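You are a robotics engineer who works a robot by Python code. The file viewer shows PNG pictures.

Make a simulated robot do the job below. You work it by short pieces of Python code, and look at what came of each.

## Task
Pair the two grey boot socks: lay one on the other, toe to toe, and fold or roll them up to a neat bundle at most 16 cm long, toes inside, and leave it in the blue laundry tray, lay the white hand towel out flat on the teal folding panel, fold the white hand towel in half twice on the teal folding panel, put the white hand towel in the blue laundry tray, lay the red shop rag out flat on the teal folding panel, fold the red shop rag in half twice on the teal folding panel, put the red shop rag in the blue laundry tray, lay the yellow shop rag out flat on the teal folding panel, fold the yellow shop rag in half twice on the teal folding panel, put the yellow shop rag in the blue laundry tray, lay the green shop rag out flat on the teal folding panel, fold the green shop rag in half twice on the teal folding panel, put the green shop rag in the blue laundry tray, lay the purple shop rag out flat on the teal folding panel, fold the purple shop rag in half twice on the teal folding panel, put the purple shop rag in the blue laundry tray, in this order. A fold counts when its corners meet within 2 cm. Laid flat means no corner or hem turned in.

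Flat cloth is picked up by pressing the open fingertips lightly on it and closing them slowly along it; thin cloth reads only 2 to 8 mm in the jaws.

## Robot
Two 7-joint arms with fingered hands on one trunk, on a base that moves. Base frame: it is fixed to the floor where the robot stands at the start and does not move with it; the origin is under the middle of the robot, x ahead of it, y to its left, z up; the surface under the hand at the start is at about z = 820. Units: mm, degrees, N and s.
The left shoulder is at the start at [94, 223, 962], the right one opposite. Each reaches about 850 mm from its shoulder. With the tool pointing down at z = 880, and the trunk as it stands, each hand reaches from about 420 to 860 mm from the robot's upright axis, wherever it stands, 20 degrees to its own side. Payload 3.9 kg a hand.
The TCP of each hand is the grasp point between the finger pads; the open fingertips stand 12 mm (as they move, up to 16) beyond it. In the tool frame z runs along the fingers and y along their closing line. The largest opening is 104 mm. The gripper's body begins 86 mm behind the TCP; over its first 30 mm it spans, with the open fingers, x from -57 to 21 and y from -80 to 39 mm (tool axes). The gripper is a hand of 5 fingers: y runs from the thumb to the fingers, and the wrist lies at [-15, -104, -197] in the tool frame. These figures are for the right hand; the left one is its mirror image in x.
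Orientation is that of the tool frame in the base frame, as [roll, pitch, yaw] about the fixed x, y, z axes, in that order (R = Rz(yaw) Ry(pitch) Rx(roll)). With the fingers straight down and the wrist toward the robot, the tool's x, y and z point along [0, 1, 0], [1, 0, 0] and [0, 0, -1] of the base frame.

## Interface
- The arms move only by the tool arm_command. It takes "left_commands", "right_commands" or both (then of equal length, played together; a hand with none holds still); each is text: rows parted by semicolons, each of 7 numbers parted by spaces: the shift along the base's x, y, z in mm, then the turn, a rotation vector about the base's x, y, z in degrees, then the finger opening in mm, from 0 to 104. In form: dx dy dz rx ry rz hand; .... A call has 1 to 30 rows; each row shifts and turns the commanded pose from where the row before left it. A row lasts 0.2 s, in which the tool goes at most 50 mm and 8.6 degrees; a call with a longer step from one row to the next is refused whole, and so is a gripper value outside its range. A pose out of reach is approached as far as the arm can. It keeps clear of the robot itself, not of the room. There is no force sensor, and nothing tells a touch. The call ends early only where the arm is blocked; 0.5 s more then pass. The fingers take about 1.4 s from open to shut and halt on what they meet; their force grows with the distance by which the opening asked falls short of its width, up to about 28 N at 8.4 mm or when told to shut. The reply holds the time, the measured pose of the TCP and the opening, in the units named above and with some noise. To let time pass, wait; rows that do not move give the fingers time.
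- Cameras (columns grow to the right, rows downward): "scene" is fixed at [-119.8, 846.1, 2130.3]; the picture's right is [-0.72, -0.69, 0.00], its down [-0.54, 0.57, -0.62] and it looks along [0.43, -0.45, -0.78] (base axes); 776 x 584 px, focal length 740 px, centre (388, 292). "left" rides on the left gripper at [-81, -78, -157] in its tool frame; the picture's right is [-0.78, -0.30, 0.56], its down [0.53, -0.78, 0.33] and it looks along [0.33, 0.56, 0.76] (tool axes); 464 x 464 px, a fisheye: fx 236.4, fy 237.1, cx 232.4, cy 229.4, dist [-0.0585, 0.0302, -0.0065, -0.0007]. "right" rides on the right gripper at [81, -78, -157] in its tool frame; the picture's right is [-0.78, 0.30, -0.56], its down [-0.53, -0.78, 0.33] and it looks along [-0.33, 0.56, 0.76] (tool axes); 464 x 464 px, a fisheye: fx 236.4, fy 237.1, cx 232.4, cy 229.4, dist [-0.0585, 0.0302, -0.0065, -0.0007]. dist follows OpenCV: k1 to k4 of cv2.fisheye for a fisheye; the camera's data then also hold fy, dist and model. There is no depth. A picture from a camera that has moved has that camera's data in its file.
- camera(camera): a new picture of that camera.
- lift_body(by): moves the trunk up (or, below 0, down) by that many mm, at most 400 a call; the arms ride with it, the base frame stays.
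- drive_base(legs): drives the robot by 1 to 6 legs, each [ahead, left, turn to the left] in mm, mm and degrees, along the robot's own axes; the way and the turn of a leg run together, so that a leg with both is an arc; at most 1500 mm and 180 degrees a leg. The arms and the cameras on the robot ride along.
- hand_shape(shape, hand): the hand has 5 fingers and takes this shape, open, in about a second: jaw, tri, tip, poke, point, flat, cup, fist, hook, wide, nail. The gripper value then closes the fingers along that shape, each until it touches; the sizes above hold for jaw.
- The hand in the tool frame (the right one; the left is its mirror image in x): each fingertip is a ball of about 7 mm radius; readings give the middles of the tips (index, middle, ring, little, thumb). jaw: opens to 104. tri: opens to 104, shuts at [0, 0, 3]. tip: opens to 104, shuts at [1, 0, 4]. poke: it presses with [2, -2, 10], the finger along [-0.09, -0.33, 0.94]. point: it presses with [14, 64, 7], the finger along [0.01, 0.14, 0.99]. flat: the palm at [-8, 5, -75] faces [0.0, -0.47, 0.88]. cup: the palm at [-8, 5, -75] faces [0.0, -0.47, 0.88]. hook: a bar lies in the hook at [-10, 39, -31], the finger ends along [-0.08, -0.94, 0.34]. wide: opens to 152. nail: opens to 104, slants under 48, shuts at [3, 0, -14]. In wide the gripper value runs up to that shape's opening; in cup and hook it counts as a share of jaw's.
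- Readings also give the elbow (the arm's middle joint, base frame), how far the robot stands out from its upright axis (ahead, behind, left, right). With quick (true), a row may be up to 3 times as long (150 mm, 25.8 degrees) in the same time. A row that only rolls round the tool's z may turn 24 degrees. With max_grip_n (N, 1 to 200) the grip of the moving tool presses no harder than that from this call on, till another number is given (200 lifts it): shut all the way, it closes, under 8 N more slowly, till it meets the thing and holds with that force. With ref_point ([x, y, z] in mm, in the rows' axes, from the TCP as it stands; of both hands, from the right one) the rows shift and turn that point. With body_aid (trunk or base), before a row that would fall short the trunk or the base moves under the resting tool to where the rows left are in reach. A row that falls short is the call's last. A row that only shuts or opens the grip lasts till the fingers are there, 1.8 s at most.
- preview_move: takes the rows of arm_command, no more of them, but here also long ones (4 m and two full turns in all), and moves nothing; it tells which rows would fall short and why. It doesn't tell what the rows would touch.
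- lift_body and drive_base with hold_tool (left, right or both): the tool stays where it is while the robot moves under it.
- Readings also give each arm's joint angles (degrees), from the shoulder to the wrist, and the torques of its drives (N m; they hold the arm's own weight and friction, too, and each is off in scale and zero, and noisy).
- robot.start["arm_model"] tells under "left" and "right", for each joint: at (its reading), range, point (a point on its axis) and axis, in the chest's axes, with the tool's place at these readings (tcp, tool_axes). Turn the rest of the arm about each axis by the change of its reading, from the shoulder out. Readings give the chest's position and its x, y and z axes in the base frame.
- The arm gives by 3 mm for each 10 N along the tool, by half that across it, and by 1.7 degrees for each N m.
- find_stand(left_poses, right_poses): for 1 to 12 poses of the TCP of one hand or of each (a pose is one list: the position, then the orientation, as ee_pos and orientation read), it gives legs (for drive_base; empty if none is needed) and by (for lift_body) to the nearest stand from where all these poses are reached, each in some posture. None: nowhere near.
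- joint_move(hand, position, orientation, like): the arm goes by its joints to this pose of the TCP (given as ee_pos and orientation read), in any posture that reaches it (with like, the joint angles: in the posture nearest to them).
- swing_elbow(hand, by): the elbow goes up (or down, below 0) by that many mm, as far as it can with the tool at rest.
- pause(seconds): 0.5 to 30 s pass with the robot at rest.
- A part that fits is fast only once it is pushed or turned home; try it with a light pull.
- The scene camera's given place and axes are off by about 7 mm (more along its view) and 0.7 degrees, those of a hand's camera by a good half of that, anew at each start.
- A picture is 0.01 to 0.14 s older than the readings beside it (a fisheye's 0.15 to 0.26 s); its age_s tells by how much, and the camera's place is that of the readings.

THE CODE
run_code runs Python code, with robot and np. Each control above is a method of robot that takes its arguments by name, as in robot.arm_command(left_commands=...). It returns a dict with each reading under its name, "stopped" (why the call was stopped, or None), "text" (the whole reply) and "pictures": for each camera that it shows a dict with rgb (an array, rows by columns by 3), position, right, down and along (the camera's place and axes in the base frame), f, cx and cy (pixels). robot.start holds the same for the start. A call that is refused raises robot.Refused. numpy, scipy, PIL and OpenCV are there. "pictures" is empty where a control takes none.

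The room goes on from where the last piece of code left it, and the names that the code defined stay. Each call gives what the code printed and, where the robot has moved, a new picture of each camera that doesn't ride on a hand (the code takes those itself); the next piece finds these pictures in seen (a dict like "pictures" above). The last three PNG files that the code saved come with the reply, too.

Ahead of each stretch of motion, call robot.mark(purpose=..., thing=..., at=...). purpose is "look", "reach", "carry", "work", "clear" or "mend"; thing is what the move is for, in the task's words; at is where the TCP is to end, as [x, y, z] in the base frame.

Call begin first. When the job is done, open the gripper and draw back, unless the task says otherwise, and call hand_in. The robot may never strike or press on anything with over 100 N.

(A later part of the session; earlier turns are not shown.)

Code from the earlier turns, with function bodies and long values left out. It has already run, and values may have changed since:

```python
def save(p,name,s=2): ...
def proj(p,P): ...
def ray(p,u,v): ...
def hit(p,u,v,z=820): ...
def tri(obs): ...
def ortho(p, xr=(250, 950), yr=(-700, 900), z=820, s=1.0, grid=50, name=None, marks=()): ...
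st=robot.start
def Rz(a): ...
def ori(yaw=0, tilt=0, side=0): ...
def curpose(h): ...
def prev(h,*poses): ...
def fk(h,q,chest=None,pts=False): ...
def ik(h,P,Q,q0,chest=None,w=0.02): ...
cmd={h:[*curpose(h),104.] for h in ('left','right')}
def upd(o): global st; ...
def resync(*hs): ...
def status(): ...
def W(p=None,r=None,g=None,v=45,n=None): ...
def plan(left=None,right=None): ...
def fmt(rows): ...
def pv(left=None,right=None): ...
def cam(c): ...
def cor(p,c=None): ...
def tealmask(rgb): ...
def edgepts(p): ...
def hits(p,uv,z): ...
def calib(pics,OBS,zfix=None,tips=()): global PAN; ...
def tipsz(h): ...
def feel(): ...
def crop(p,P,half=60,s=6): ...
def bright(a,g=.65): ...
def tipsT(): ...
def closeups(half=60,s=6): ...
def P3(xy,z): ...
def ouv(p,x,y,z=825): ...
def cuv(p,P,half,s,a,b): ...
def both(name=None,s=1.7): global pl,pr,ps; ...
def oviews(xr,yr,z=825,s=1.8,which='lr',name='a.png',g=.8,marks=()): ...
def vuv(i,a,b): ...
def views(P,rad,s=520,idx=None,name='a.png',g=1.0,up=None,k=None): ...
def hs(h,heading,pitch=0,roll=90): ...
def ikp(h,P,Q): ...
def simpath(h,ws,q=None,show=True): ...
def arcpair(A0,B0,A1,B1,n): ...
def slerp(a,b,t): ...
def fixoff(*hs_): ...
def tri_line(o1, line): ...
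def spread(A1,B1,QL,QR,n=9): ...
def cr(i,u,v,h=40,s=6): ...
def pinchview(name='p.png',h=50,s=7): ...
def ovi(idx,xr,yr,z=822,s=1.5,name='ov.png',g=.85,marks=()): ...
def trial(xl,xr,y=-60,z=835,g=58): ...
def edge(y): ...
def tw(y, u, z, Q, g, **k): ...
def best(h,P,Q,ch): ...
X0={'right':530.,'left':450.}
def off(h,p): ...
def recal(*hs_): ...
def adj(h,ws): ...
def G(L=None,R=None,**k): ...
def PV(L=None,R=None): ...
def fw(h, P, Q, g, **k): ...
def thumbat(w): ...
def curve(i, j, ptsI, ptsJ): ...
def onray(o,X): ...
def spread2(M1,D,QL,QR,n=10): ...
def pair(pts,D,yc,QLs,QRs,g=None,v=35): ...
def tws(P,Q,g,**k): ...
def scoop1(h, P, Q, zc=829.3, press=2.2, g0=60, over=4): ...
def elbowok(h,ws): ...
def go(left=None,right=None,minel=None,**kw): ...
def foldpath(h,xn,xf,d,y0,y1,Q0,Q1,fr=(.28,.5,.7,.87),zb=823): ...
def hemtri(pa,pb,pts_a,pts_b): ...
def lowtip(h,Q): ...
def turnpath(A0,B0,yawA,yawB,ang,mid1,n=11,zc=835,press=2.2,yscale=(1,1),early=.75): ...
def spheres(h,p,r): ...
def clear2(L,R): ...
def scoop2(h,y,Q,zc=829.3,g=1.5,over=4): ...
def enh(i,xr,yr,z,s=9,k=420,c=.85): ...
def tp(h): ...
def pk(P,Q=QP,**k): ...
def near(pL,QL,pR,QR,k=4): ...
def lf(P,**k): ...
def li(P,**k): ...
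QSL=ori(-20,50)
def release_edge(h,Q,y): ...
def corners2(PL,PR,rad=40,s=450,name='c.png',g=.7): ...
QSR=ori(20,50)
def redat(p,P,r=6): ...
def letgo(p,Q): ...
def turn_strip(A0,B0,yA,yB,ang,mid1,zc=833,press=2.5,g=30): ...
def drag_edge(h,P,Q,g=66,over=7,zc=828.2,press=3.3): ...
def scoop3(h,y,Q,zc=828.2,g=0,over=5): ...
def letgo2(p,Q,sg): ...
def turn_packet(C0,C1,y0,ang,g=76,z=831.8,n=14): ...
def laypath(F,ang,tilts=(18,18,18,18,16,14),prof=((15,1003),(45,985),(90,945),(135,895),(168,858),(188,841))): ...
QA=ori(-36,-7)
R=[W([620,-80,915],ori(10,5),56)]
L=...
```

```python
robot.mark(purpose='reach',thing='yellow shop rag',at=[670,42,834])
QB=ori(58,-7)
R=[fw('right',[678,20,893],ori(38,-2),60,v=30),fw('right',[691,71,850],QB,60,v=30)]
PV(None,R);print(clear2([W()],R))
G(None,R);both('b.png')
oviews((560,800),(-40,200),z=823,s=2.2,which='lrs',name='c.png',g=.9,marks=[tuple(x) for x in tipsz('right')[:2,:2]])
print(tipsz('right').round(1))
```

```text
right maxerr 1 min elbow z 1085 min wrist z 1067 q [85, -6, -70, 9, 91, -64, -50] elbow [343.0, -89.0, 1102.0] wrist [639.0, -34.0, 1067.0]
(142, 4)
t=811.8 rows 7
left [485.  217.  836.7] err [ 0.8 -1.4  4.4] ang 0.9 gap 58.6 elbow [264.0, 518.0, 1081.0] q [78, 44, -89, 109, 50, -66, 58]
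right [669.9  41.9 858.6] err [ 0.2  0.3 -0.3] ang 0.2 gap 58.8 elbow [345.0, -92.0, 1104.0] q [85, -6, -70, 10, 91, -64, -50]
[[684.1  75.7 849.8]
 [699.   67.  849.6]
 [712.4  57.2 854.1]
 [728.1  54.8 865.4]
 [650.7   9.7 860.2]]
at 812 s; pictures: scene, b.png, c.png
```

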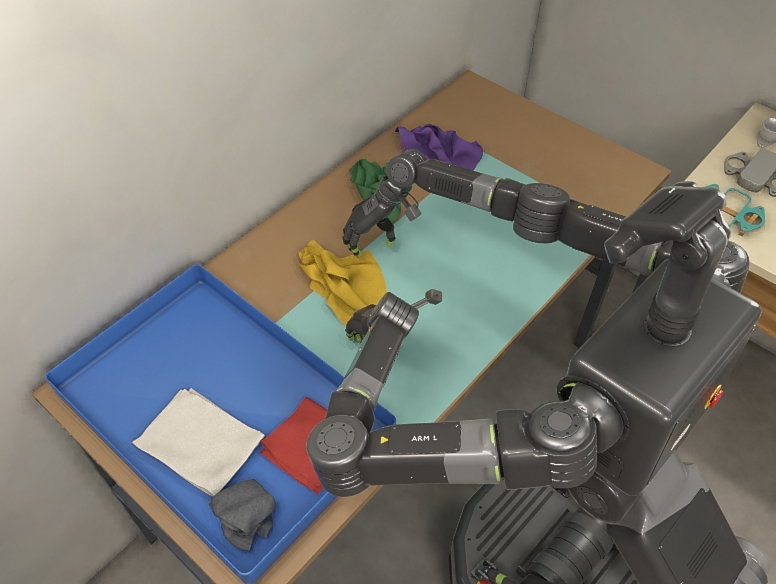

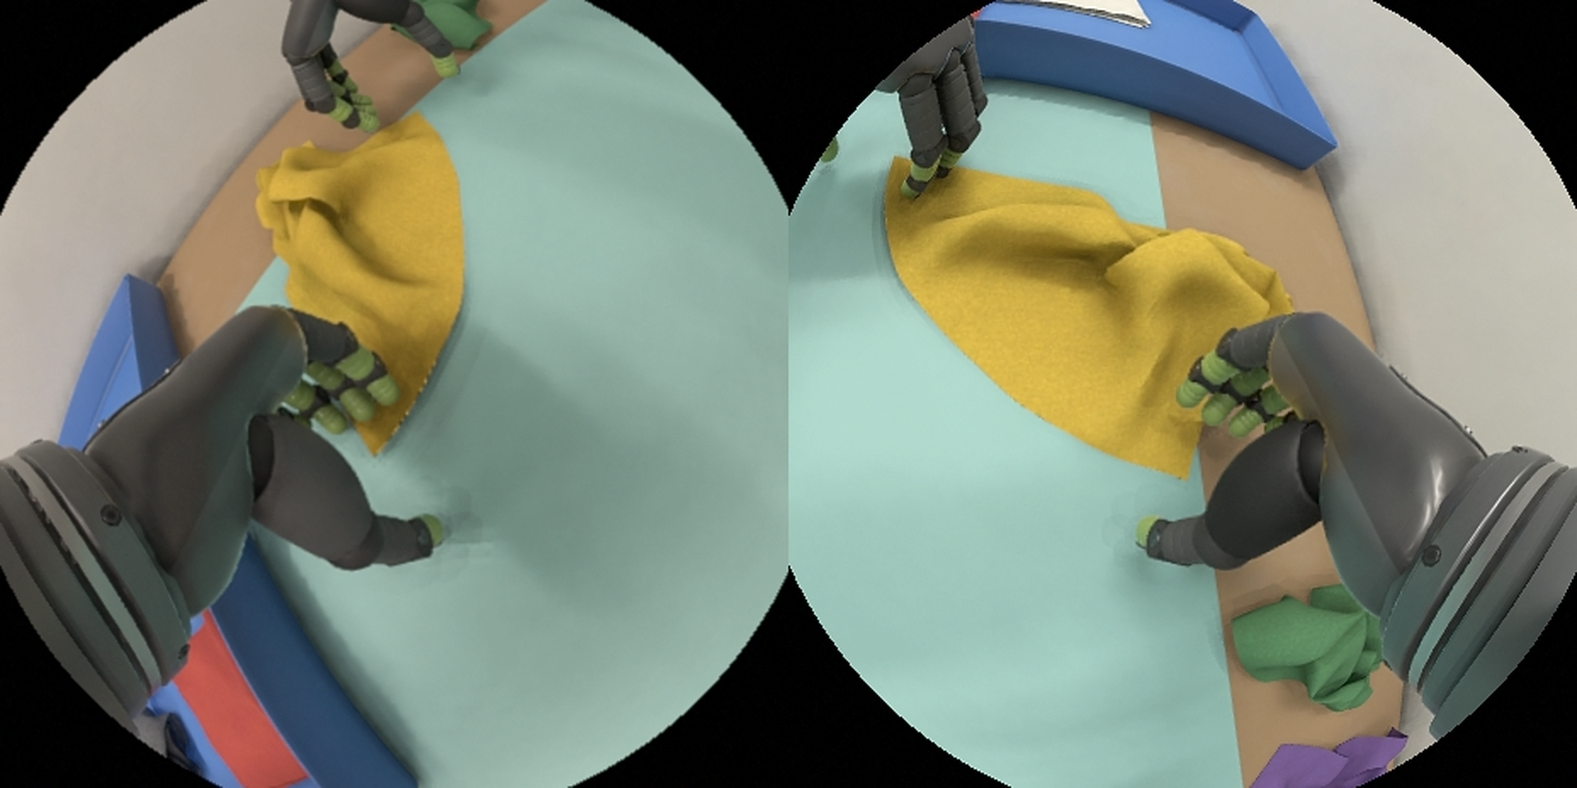

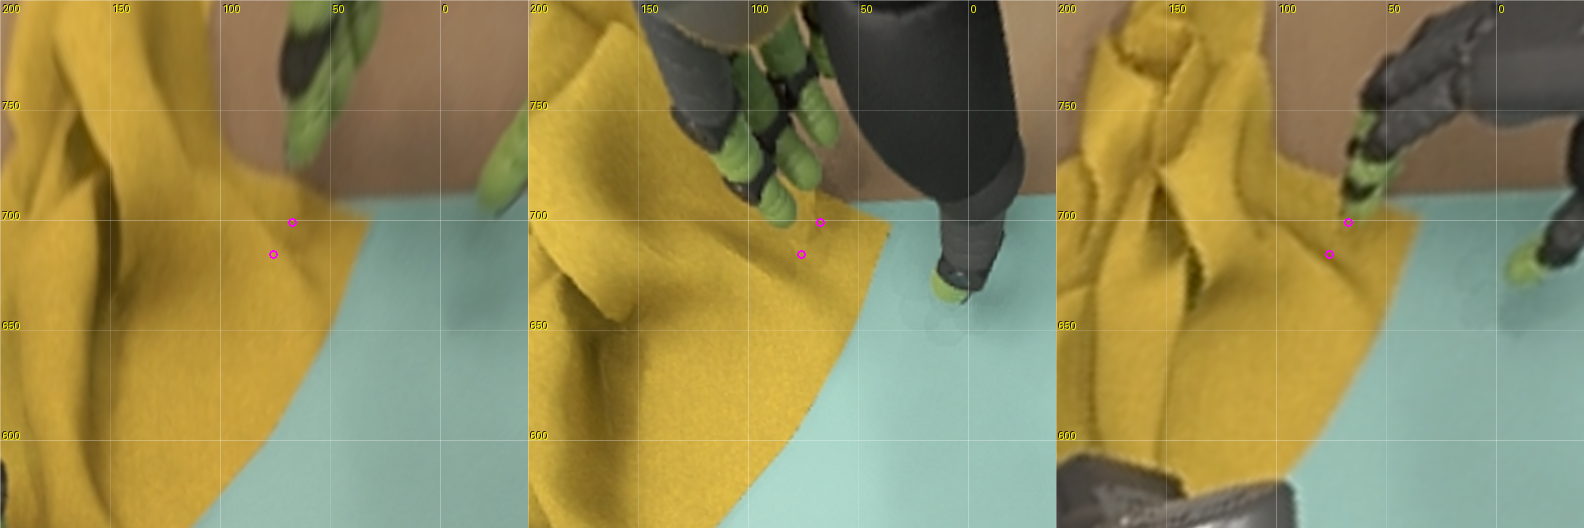

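```python
robot.mark(purpose='work',thing='yellow shop rag',at=[440,-35,834])
zc=825.6
R=[fw('right',[690,66,838],QB,60,n=1),fw('right',[690,66,825.2],QB,60,n=2),W(n=1),
   fw('right',[655,32,zc],ori(44,-7),60,n=3),fw('right',[595,-8,zc],ori(24,-7),60,n=3),fw('right',[530,-32,zc],ori(4,-7),60,n=3),fw('right',[468,-40,zc],ori(-10,-7),60,n=3)]
L=[W(n=10),fw('left',[500,212,zc+.6],ori(-14,-7),60,n=3),fw('left',[456,208,zc+.6],ori(-14,-7),60,n=3)]
PV(L,R);print(clear2(L,R))
```

```text
left maxerr 0 min elbow z 1075 min wrist z 1041 q [76, 48, -91, 122, 45, -71, 67] elbow [251.0, 534.0, 1075.0] wrist [347.0, 248.0, 1041.0]
right maxerr 184 min elbow z 1078 min wrist z 1017 q [81, -18, -96, 3, 76, -92, 31] elbow [322.0, -24.0, 1078.0] wrist [607.0, 59.0, 1017.0]
(46, 27)
at 812 s; pictures: scene
```

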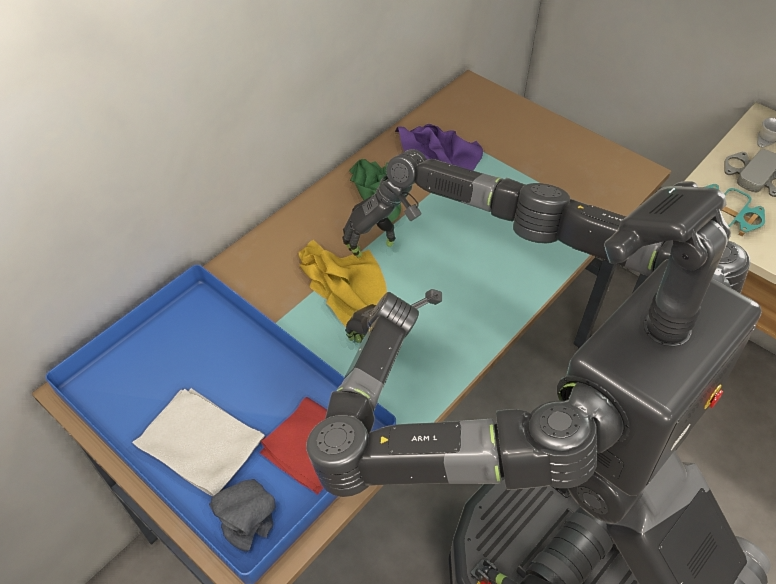

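```python
QB2=ori(57,-4)
R=[fw('right',[689,66,838],QB2,60,n=1),fw('right',[689,66,825.2],QB2,60,n=2),W(n=1),
   fw('right',[652,32,zc],ori(44,-5),60,n=3),fw('right',[592,-8,zc],ori(24,-6),60,n=3),fw('right',[530,-32,zc],ori(4,-7),60,n=3),fw('right',[468,-40,zc],ori(-10,-7),60,n=3)]
L=[W(n=1),W(n=1),W(n=1),W(n=1),W(n=1),fw('left',[500,212,zc+.6],ori(-14,-7),60,n=3),fw('left',[456,208,zc+.6],ori(-14,-7),60,n=3)]
print(PV(L,R));print(clear2(L,R))
```

```text
left maxerr 0 min elbow z 1075 min wrist z 1041 q [76, 48, -91, 122, 45, -71, 67] elbow [251.0, 534.0, 1075.0] wrist [347.0, 248.0, 1041.0]
right maxerr 0 min elbow z 1023 min wrist z 1036 q [66, 37, -79, 117, 38, -93, 85] elbow [266.0, -322.0, 1023.0] wrist [352.0, -32.0, 1041.0]
every row is in reach
(46, 15)
at 812 s; pictures: scene
```

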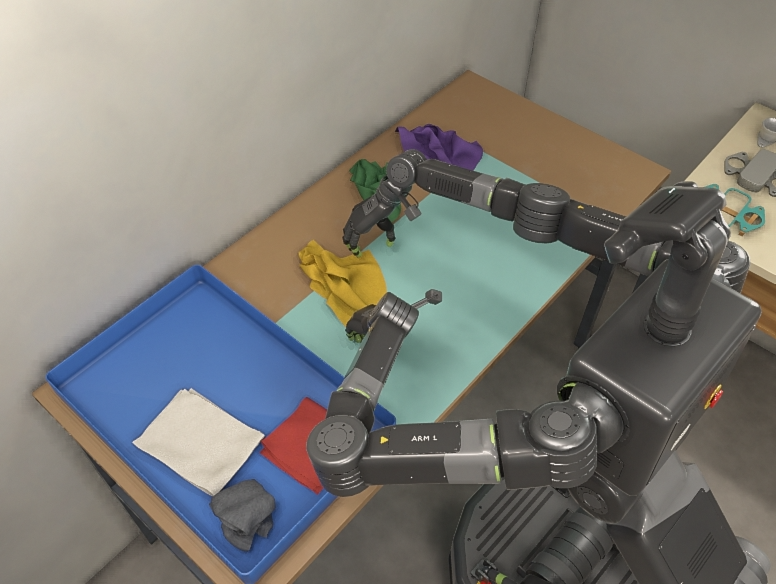

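```python
R[-2]=fw('right',[530,-32,zc+.3],ori(8,-6),60,n=3);R[-1]=fw('right',[468,-40,zc+.5],ori(-3,-6),60,n=3)
G(L,R);both('b.png');feel()
oviews((380,860),(-120,300),z=824,s=1.2,which='lrs',name='c.png',g=.9)
```

```text
t=815.6 rows 16
left [420.6 213.2 835.5] err [ 0.4 -1.2  3.2] ang 1.0 gap 59.5 elbow [255.0, 534.0, 1069.0] q [76, 48, -89, 122, 45, -72, 67]
right [431.4 -34.5 836.1] err [-0.4  1.1  4. ] ang 1.0 gap 61.2 elbow [267.0, -337.0, 1052.0] q [73, 40, -86, 120, 40, -85, 84]
left cmdz 832.3 z 835.5 tips [820.6 820.8 825.1 836.7 829.6] gap 59.5 tq [9.45, 1.38, 3.26, 2.03, 0.56, -0.05, -0.08]
right cmdz 832.1 z 836.1 tips [821.8 821.3 825.8 837.2 829.4] gap 61.2 tq [7.77, 2.45, 4.09, 1.75, 0.9, -0.34, -0.13]
at 816 s; pictures: scene, b.png, c.png
```

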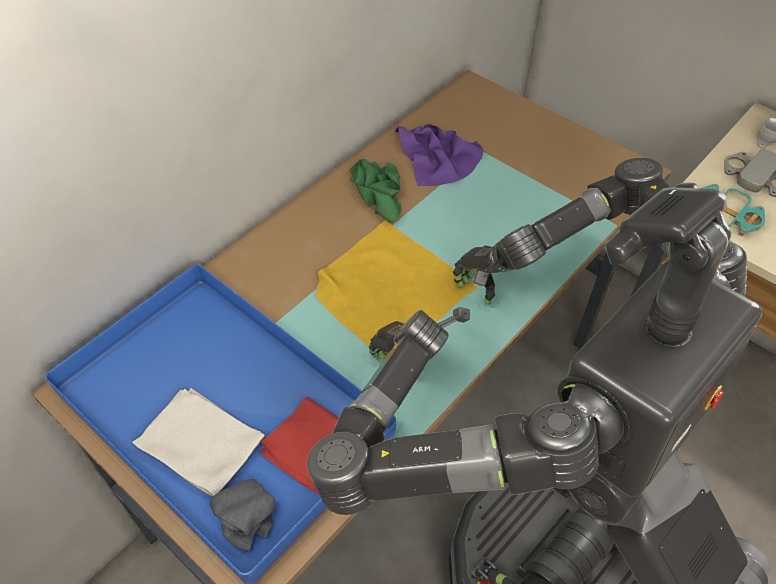

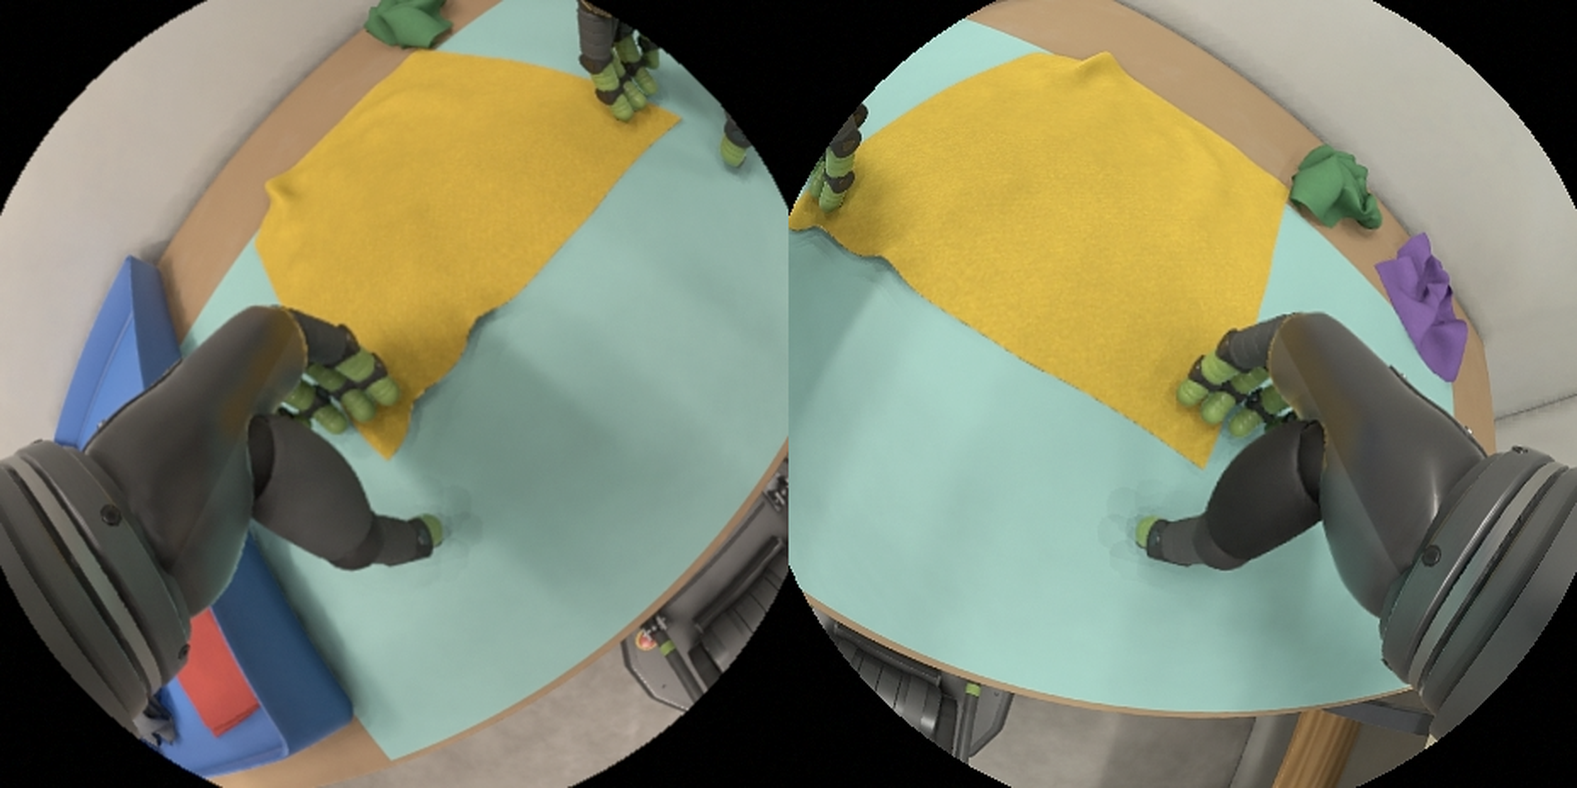

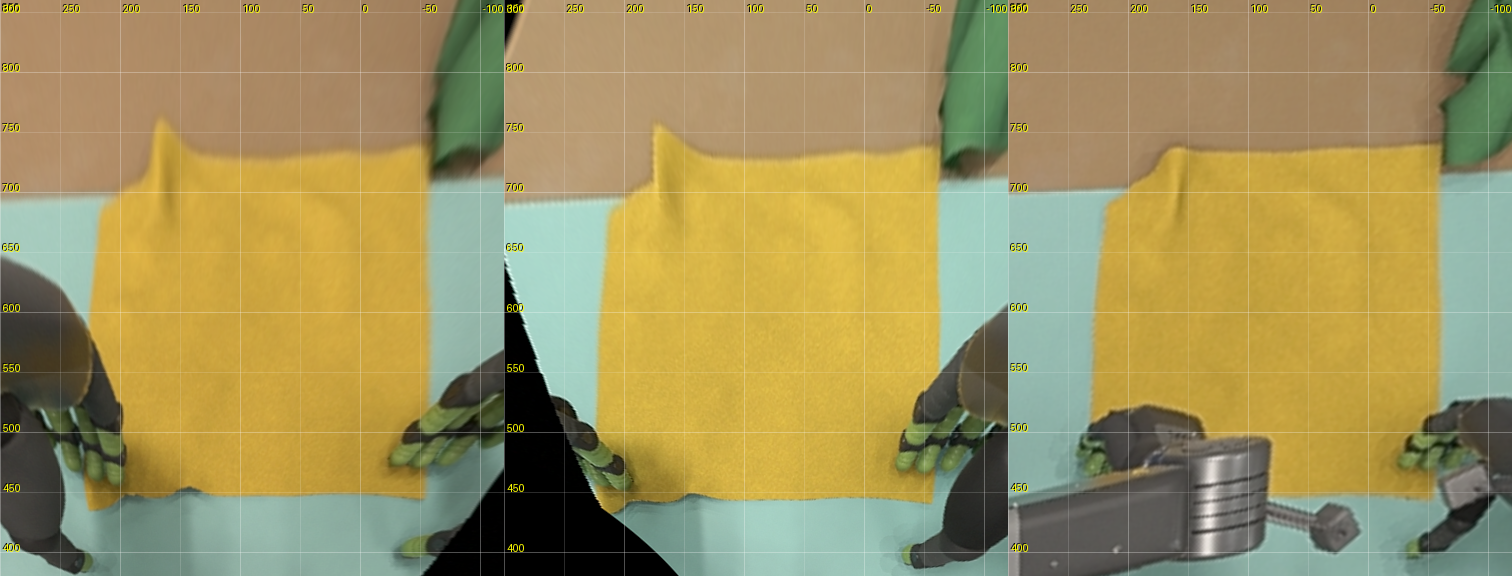

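```python
robot.mark(purpose='work',thing='yellow shop rag',at=[316,-35,834])
cz={h:cmd[h][0][2] for h in cmd}
before={h:(cmd[h][0]-curpose(h)[0]) for h in cmd}
o=upd(robot.drive_base(legs=[[-115,0,0]]));print(o['stopped'],st['robot x, y, heading'])
oldX0=dict(X0);resync()
for h in cmd: X0[h]=oldX0[h]-115
print(X0,before)
both('b.png');feel();print(tipsz('left').round(1),tipsz('right').round(1))
oviews((270,750),(-120,300),z=823,s=1.2,which='lrs',name='c.png',g=.9)
```

```text
stopped in leg 1: the robot was blocked (the scanner: something stands in an arm's way); the commanded pose is now the measured one [-6.2, 84.6, -0.3]
{'right': np.float64(469.20000000000005), 'left': np.float64(519.7)} {'left': array([-0.41244894,  1.1525123 , -3.23145849]), 'right': array([ 0.35974595, -1.0972979 , -3.98323981])}
left cmdz 837.4 z 837.4 tips [822.4 822.6 826.9 838.4 831.5] gap 59.6 tq [12.26, 0.94, 6.37, 2.39, -0.58, 0.37, 0.02]
right cmdz 836.1 z 836.1 tips [821.8 821.2 825.7 837.2 829.6] gap 60.0 tq [11.19, 1.99, 6.7, 1.16, -0.62, 0.02, -0.06]
[[453.3 197.9 829.4]
 [457.8 214.6 829.6]
 [462.2 230.9 833.9]
 [470.  243.  845.4]
 [383.1 222.  838.5]] [[466.  -31.7 828.8]
 [466.  -49.6 828.2]
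 [463.7 -66.  832.7]
 [468.8 -81.  844.2]
 [392.2 -34.8 836.6]]
at 819 s; pictures: scene, b.png, c.png
```

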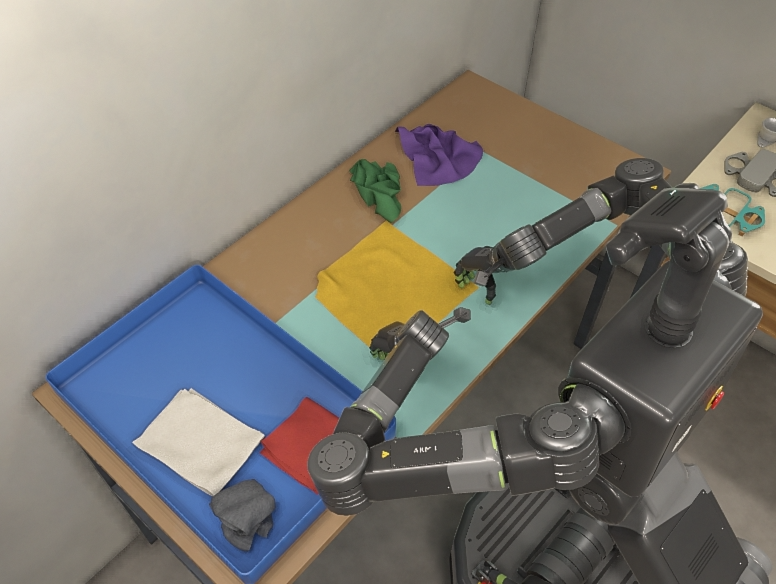

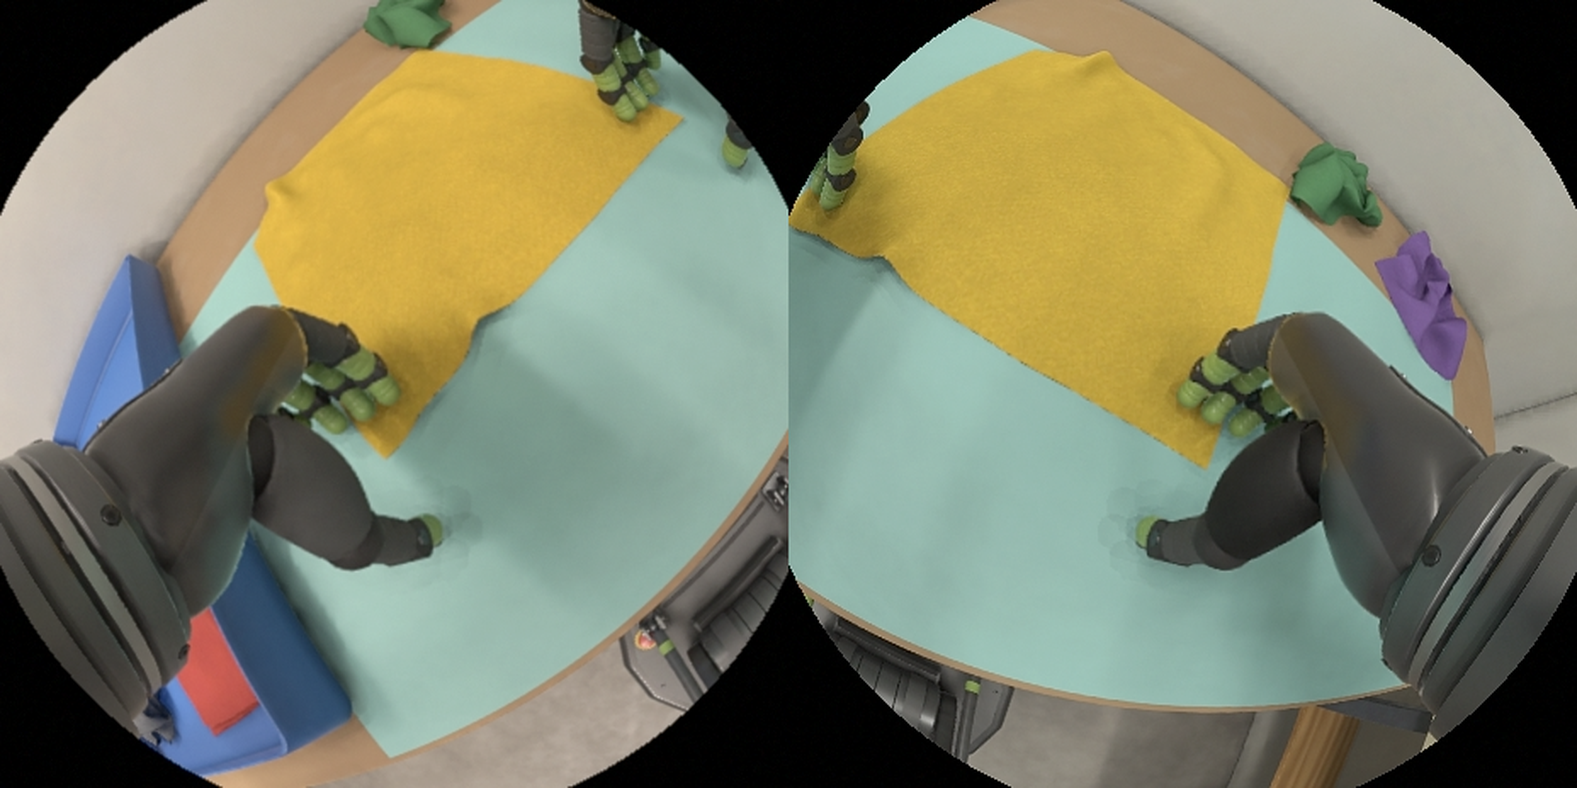

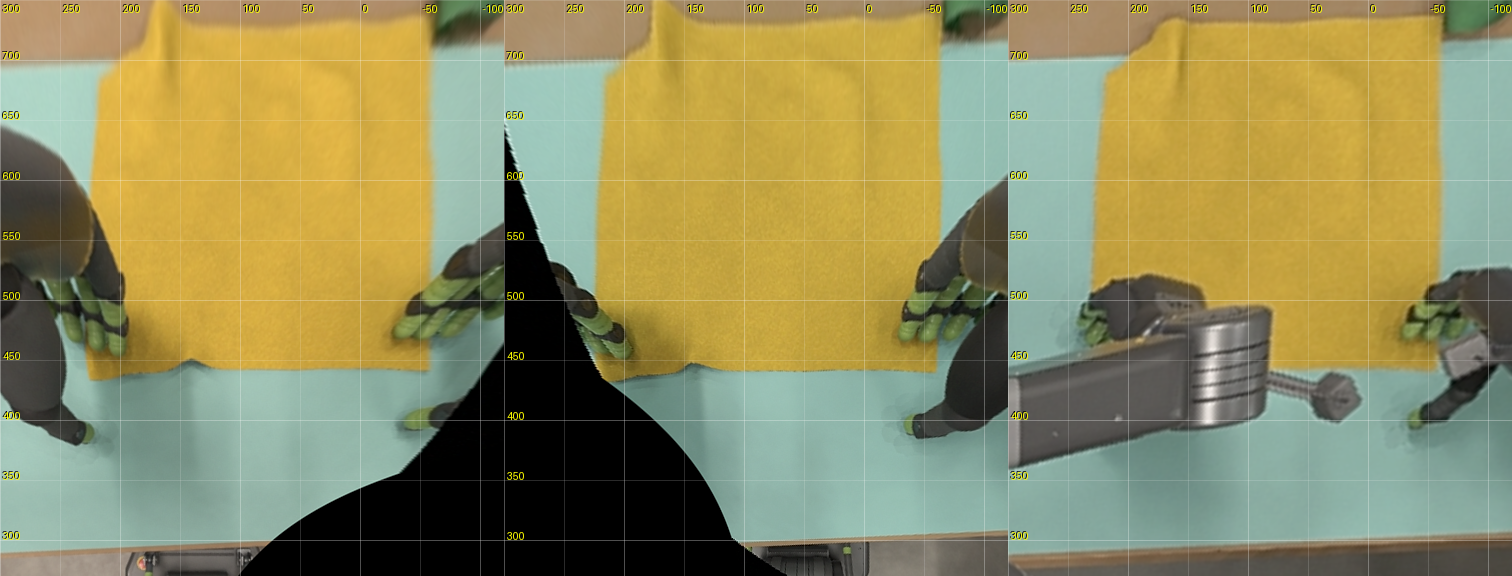

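```python
X0.update(oldX0)
o=upd(robot.drive_base(legs=[[-113,0,0]],hold_tool='both'));print(o['stopped'],st['robot x, y, heading'])
resync();feel();print(tipsz('left').round(1),tipsz('right').round(1));status()
```

```text
None [-124.4, 85.9, -0.2]
left cmdz 836.8 z 836.8 tips [821.9 822.  826.2 837.7 830.9] gap 59.3 tq [15.63, 1.23, 6.94, 1.82, -0.61, 0.49, 0.05]
right cmdz 836.6 z 836.6 tips [822.4 821.8 826.3 837.7 830. ] gap 60.0 tq [14.31, 1.99, 7.82, 1.76, -0.8, 0.0, -0.05]
[[450.1 199.4 828.9]
 [454.6 216.1 829. ]
 [459.  232.4 833.2]
 [466.8 244.6 844.7]
 [379.9 223.5 837.9]] [[463.9 -30.8 829.4]
 [463.9 -48.7 828.8]
 [461.7 -65.1 833.3]
 [466.8 -80.  844.7]
 [390.1 -34.  837. ]]
left [416.6 213.9 836.8] err [0. 0. 0.] ang 0.0 gap 59.3 elbow [167.0, 496.0, 1075.0] q [78, 39, -87, 97, 54, -64, 51]
right [427.6 -35.3 836.6] err [0. 0. 0.] ang 0.0 gap 60.0 elbow [178.0, -299.0, 1058.0] q [76, 33, -84, 95, 46, -75, 69]
at 822 s; pictures: scene
```

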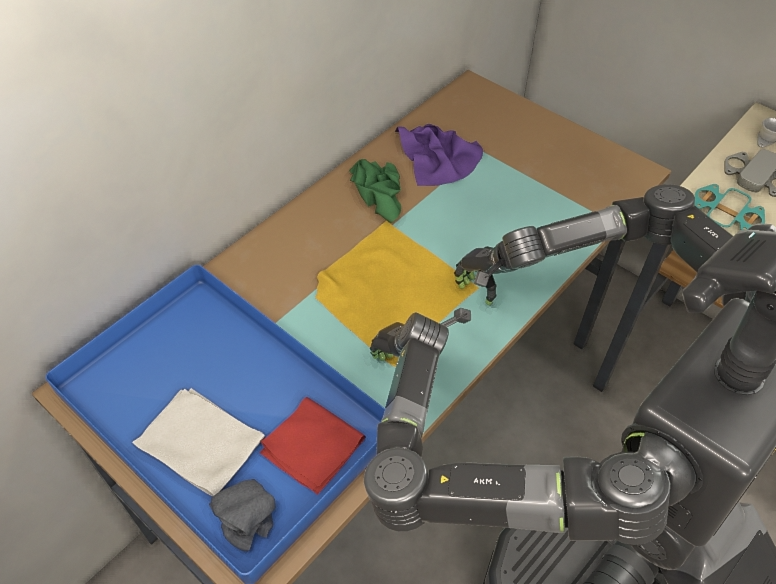

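```python
for h in ('left','right'): X0[h]=cmd[h][0][0]
robot.mark(purpose='work',thing='yellow shop rag',at=[305,-40,834])
zc=825.7
QL_=ori(-14,-7);QR_=ori(-3,-6)
L=[fw('left',[452,208,zc],QL_,60,n=2),fw('left',[420,211,zc],QL_,60,n=2),fw('left',[322,210,zc],ori(-12,-7),60,n=5)]
R=[fw('right',[464,-40,zc],QR_,60,n=2),fw('right',[434,-42,zc],QR_,60,n=2),fw('right',[340,-44,zc],ori(0,-6),60,n=5)]
print(PV(L,R),clear2(L,R))
G(L,R);both('b.png');feel()
oviews((270,690),(-100,280),z=823,s=1.35,which='lrs',name='c.png',g=.9)
```

```text
left maxerr 0 min elbow z 1066 min wrist z 1041 q [74, 48, -89, 125, 43, -75, 70] elbow [128.0, 537.0, 1066.0] wrist [211.0, 246.0, 1041.0]
right maxerr 0 min elbow z 1052 min wrist z 1039 q [72, 43, -86, 122, 40, -83, 81] elbow [141.0, -349.0, 1052.0] wrist [220.0, -56.0, 1039.0]
every row is in reach (50, 0)
t=823.8 rows 9
left [289.9 212.2 835.6] err [ 3.9 -2.9  3. ] ang 0.9 gap 59.4 elbow [126.0, 537.0, 1067.0] q [74, 48, -89, 125, 43, -75, 70]
right [304.1 -40.6 836.3] err [0.5 0.9 4.3] ang 0.8 gap 59.6 elbow [142.0, -349.0, 1049.0] q [72, 43, -85, 122, 40, -84, 80]
left cmdz 832.6 z 835.6 tips [820.6 820.8 825.1 836.7 829.7] gap 59.4 tq [9.13, 1.78, 2.85, 2.52, 0.66, -0.15, -0.07]
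right cmdz 832.0 z 836.3 tips [822.1 821.4 825.8 837.1 829.7] gap 59.6 tq [8.27, 2.61, 4.36, 1.27, 0.65, -0.23, -0.07]
at 824 s; pictures: scene, b.png, c.png
```

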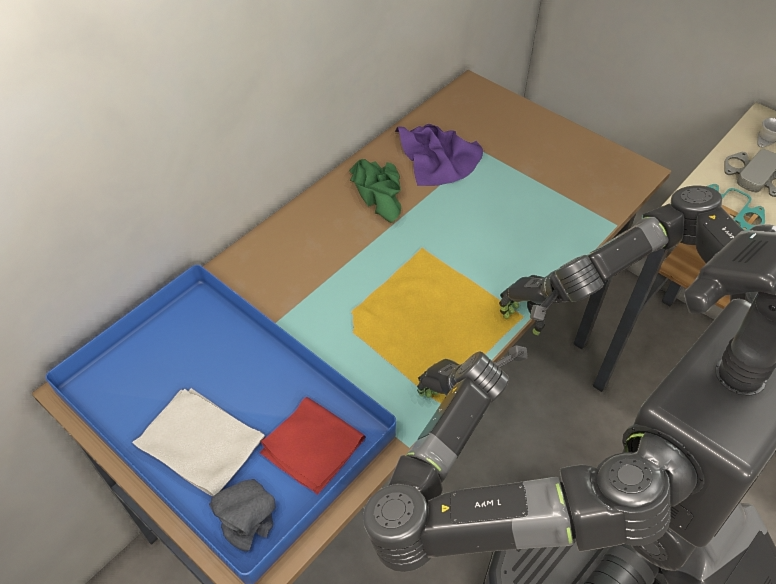

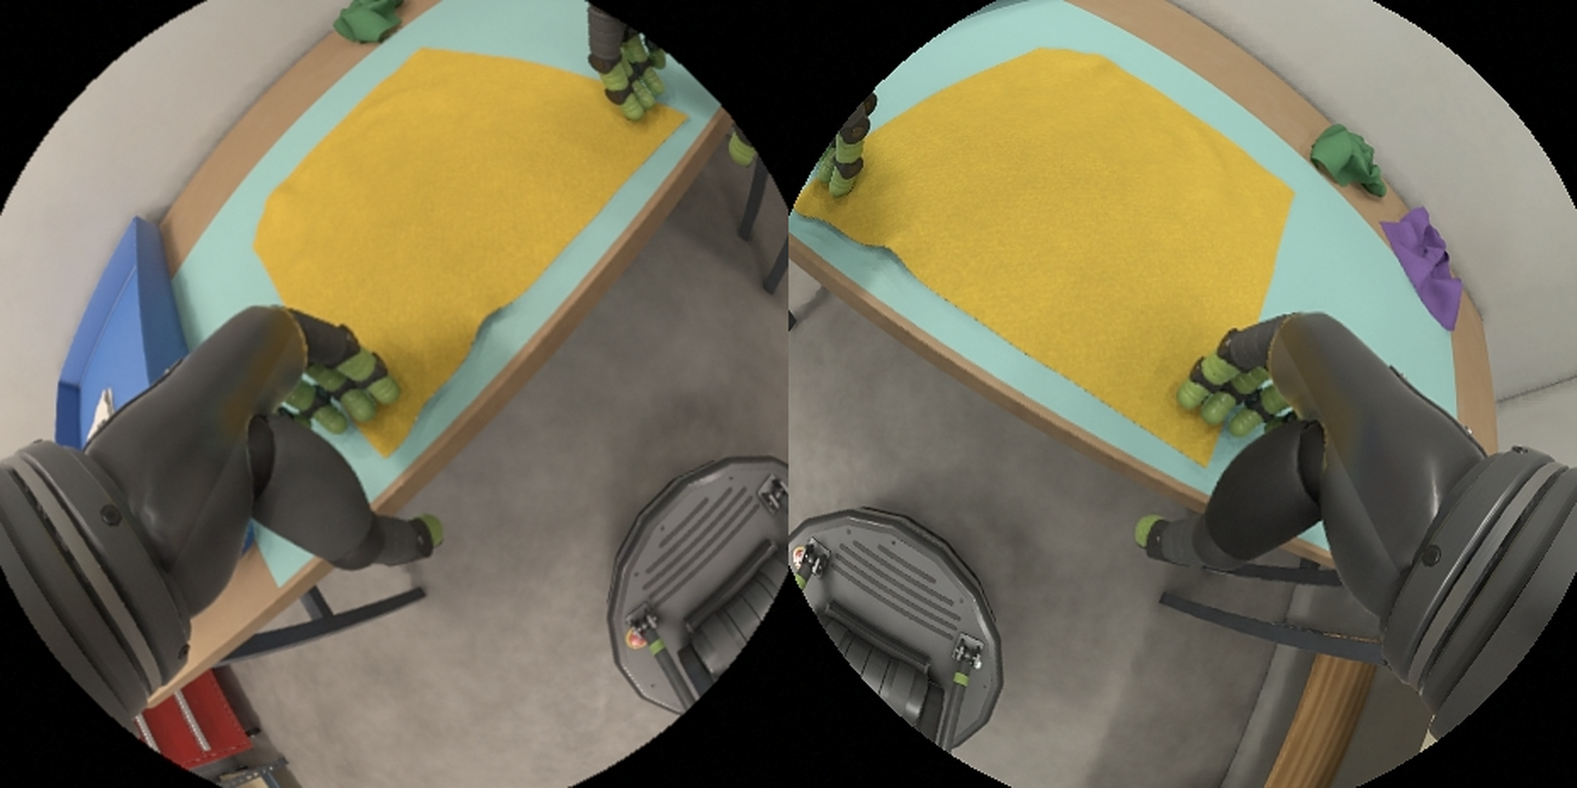

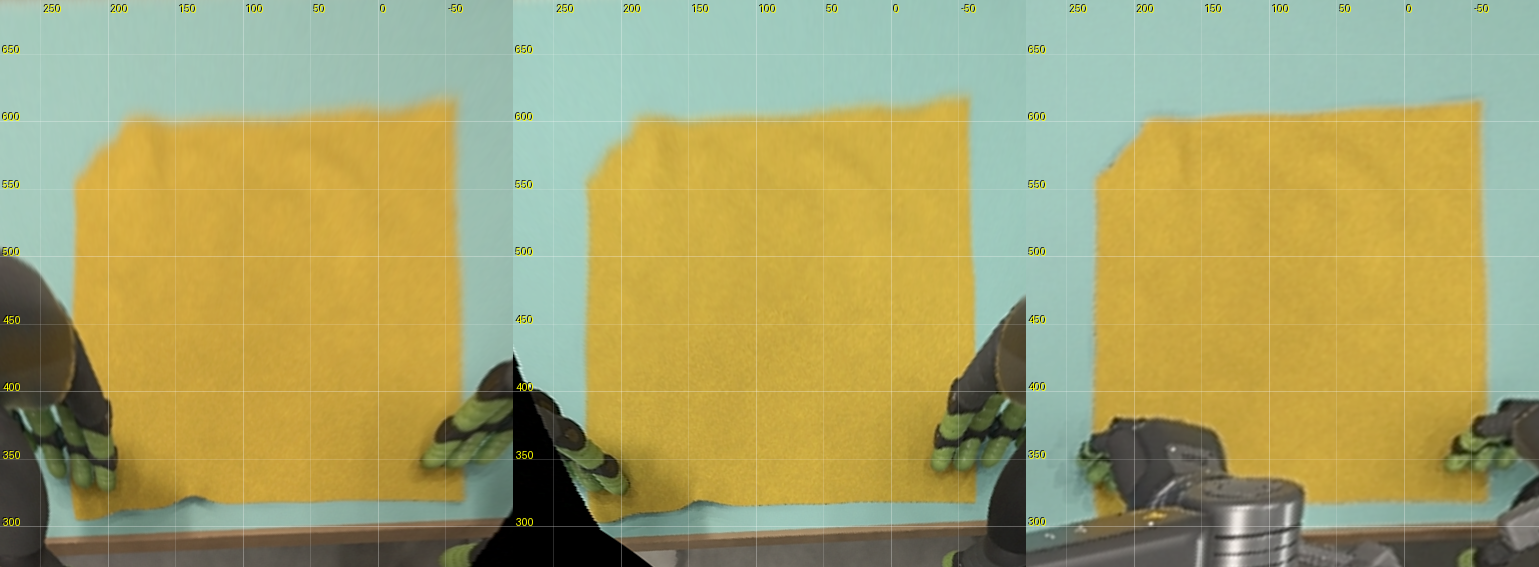

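```python
robot.mark(purpose='reach',thing='yellow shop rag',at=[300,213,815])
yL,yR=206,-43
L=[fw('left',[314,210,zc],ori(-12,-7),60,n=1),fw('left',[314,210,842],ori(-12,-6),60,n=2),fw('left',[edge(yL)+31,yL,851],QSL,66,n=7)]
R=[fw('right',[332,-44,zc],ori(0,-6),60,n=1),fw('right',[332,-44,842],ori(0,-5),60,n=2),fw('right',[edge(yR)+31,yR,851],QSR,66,n=7)]
print(PV(L,R),clear2(L,R))
G(L,R);both('b.png');recal();feel()
oviews((250,420),(-100,280),z=823,s=1.35,which='lrs',name='c.png',g=.9)
```

```text
left maxerr 0 min elbow z 991 min wrist z 868 q [42, 58, -95, 124, -62, -60, 112] elbow [24.0, 571.0, 991.0] wrist [91.0, 302.0, 868.0]
right maxerr 0 min elbow z 996 min wrist z 868 q [45, 57, -97, 122, -61, -59, 114] elbow [30.0, -404.0, 996.0] wrist [102.0, -139.0, 868.0]
every row is in reach (57, 0)
t=827.4 rows 11
left [291.9 213.6 823. ] err [1.2 0.2 1.5] ang 0.3 gap 64.6 elbow [24.0, 570.0, 990.0] q [42, 58, -95, 124, -62, -60, 112]
right [302.5 -49.9 821.1] err [ 0.1  0.5 -0.4] ang 0.0 gap 65.4 elbow [32.0, -406.0, 992.0] q [45, 57, -96, 122, -61, -59, 114]
left cmdz 821.5 z 823.0 tips [844.  844.4 847.7 855.8 782.8] gap 64.6 tq [8.07, 5.12, 4.46, 4.94, -0.89, -0.3, -0.08]
right cmdz 821.5 z 821.1 tips [841.9 841.8 844.6 854.4 781.6] gap 65.4 tq [7.62, 5.37, 6.07, 4.24, -0.96, -0.61, -0.04]
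at 827 s; pictures: scene, b.png, c.png
```

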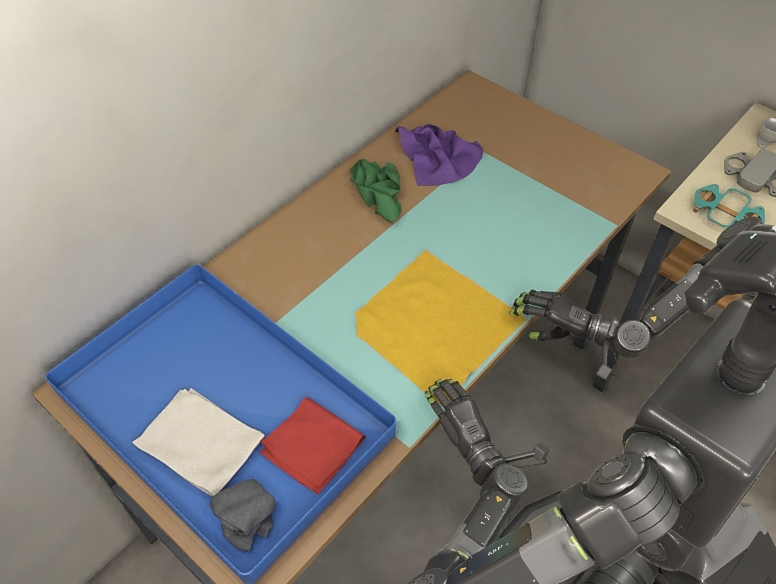

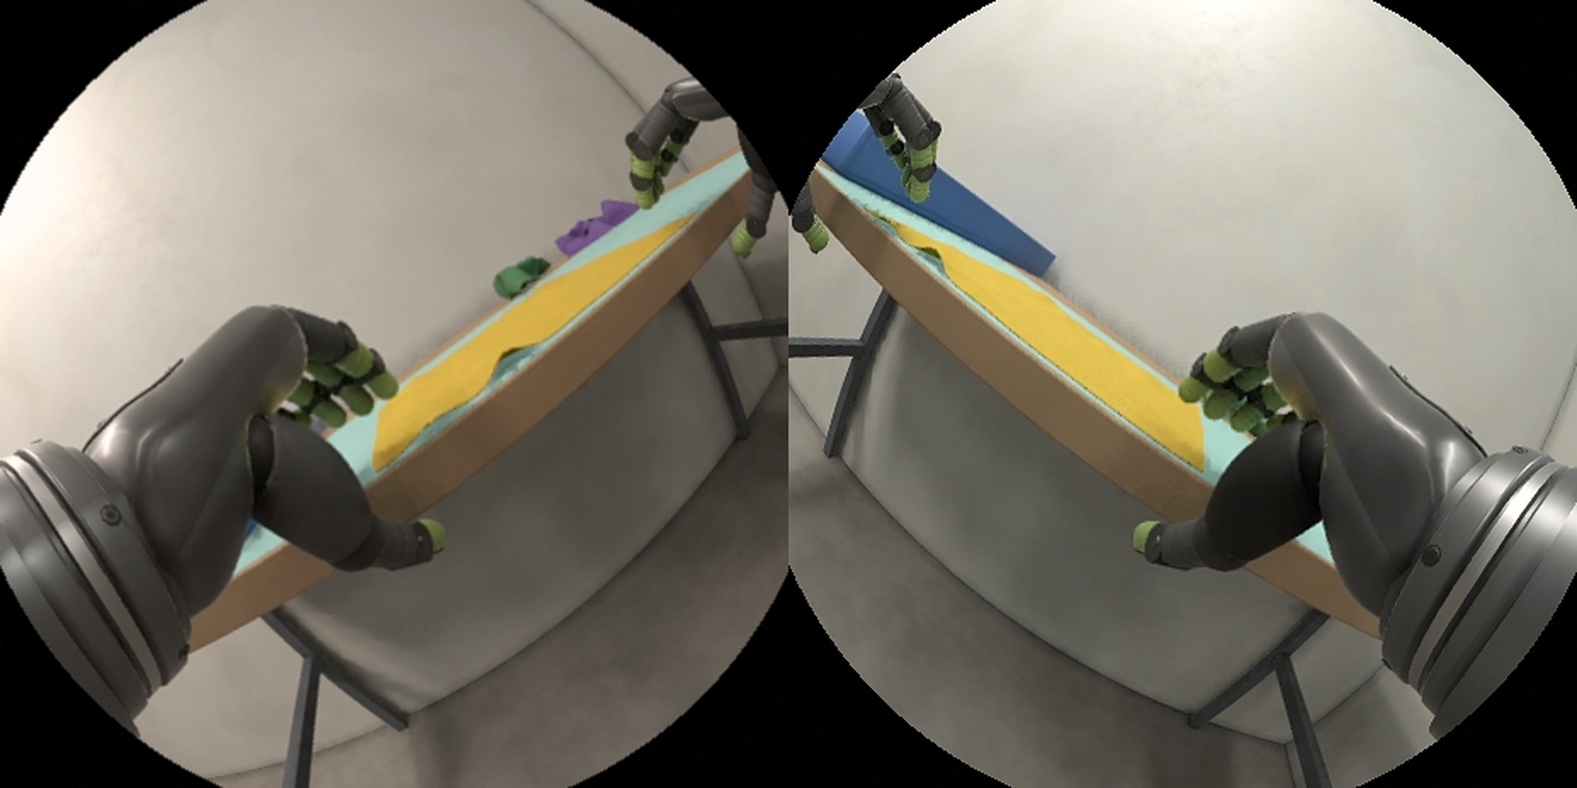

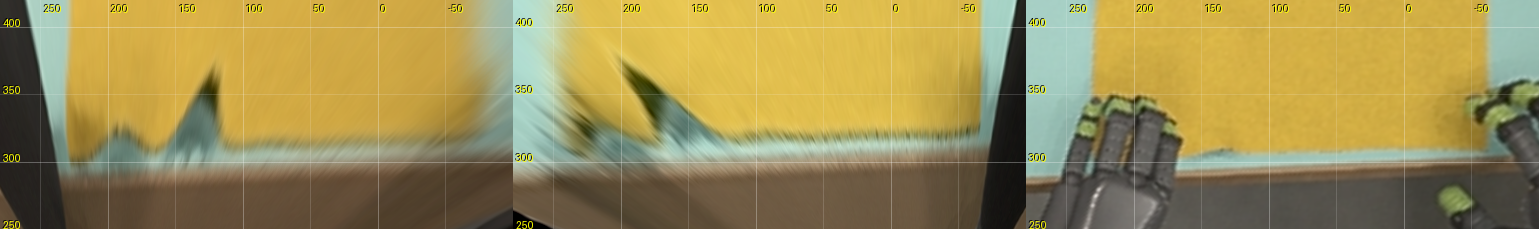

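```python
yL,yR=209,-43
robot.mark(purpose='work',thing='yellow shop rag',at=[270,215,800])
L=drag_edge('left',(325.5,yL),QSL,over=7);R=drag_edge('right',(335,yR),QSR,over=7)
print(PV(L,R))
G(L,R,quiet=True);both('b.png');feel()
corners2((edge(yL),yL,822),(edge(yR),yR,822))
```

```text
left maxerr 0 min elbow z 979 min wrist z 842 q [37, 57, -96, 122, -69, -62, 115] elbow [10.0, 569.0, 979.0] wrist [67.0, 305.0, 842.0]
right maxerr 0 min elbow z 982 min wrist z 844 q [40, 56, -98, 121, -67, -61, 116] elbow [19.0, -402.0, 982.0] wrist [78.0, -139.0, 844.0]
every row is in reach
left cmdz 794.8 z 798.5 tips [820.2 820.5 823.4 831.5 758.1] gap 67.4 tq [4.94, 6.12, 2.27, 4.59, -0.29, 0.15, 0.04]
right cmdz 796.7 z 799.6 tips [821.3 821.2 823.1 832.9 759.3] gap 67.6 tq [5.08, 6.29, 3.34, 3.94, -0.27, -0.27, -0.1]
at 830 s; pictures: scene, b.png, c.png
```

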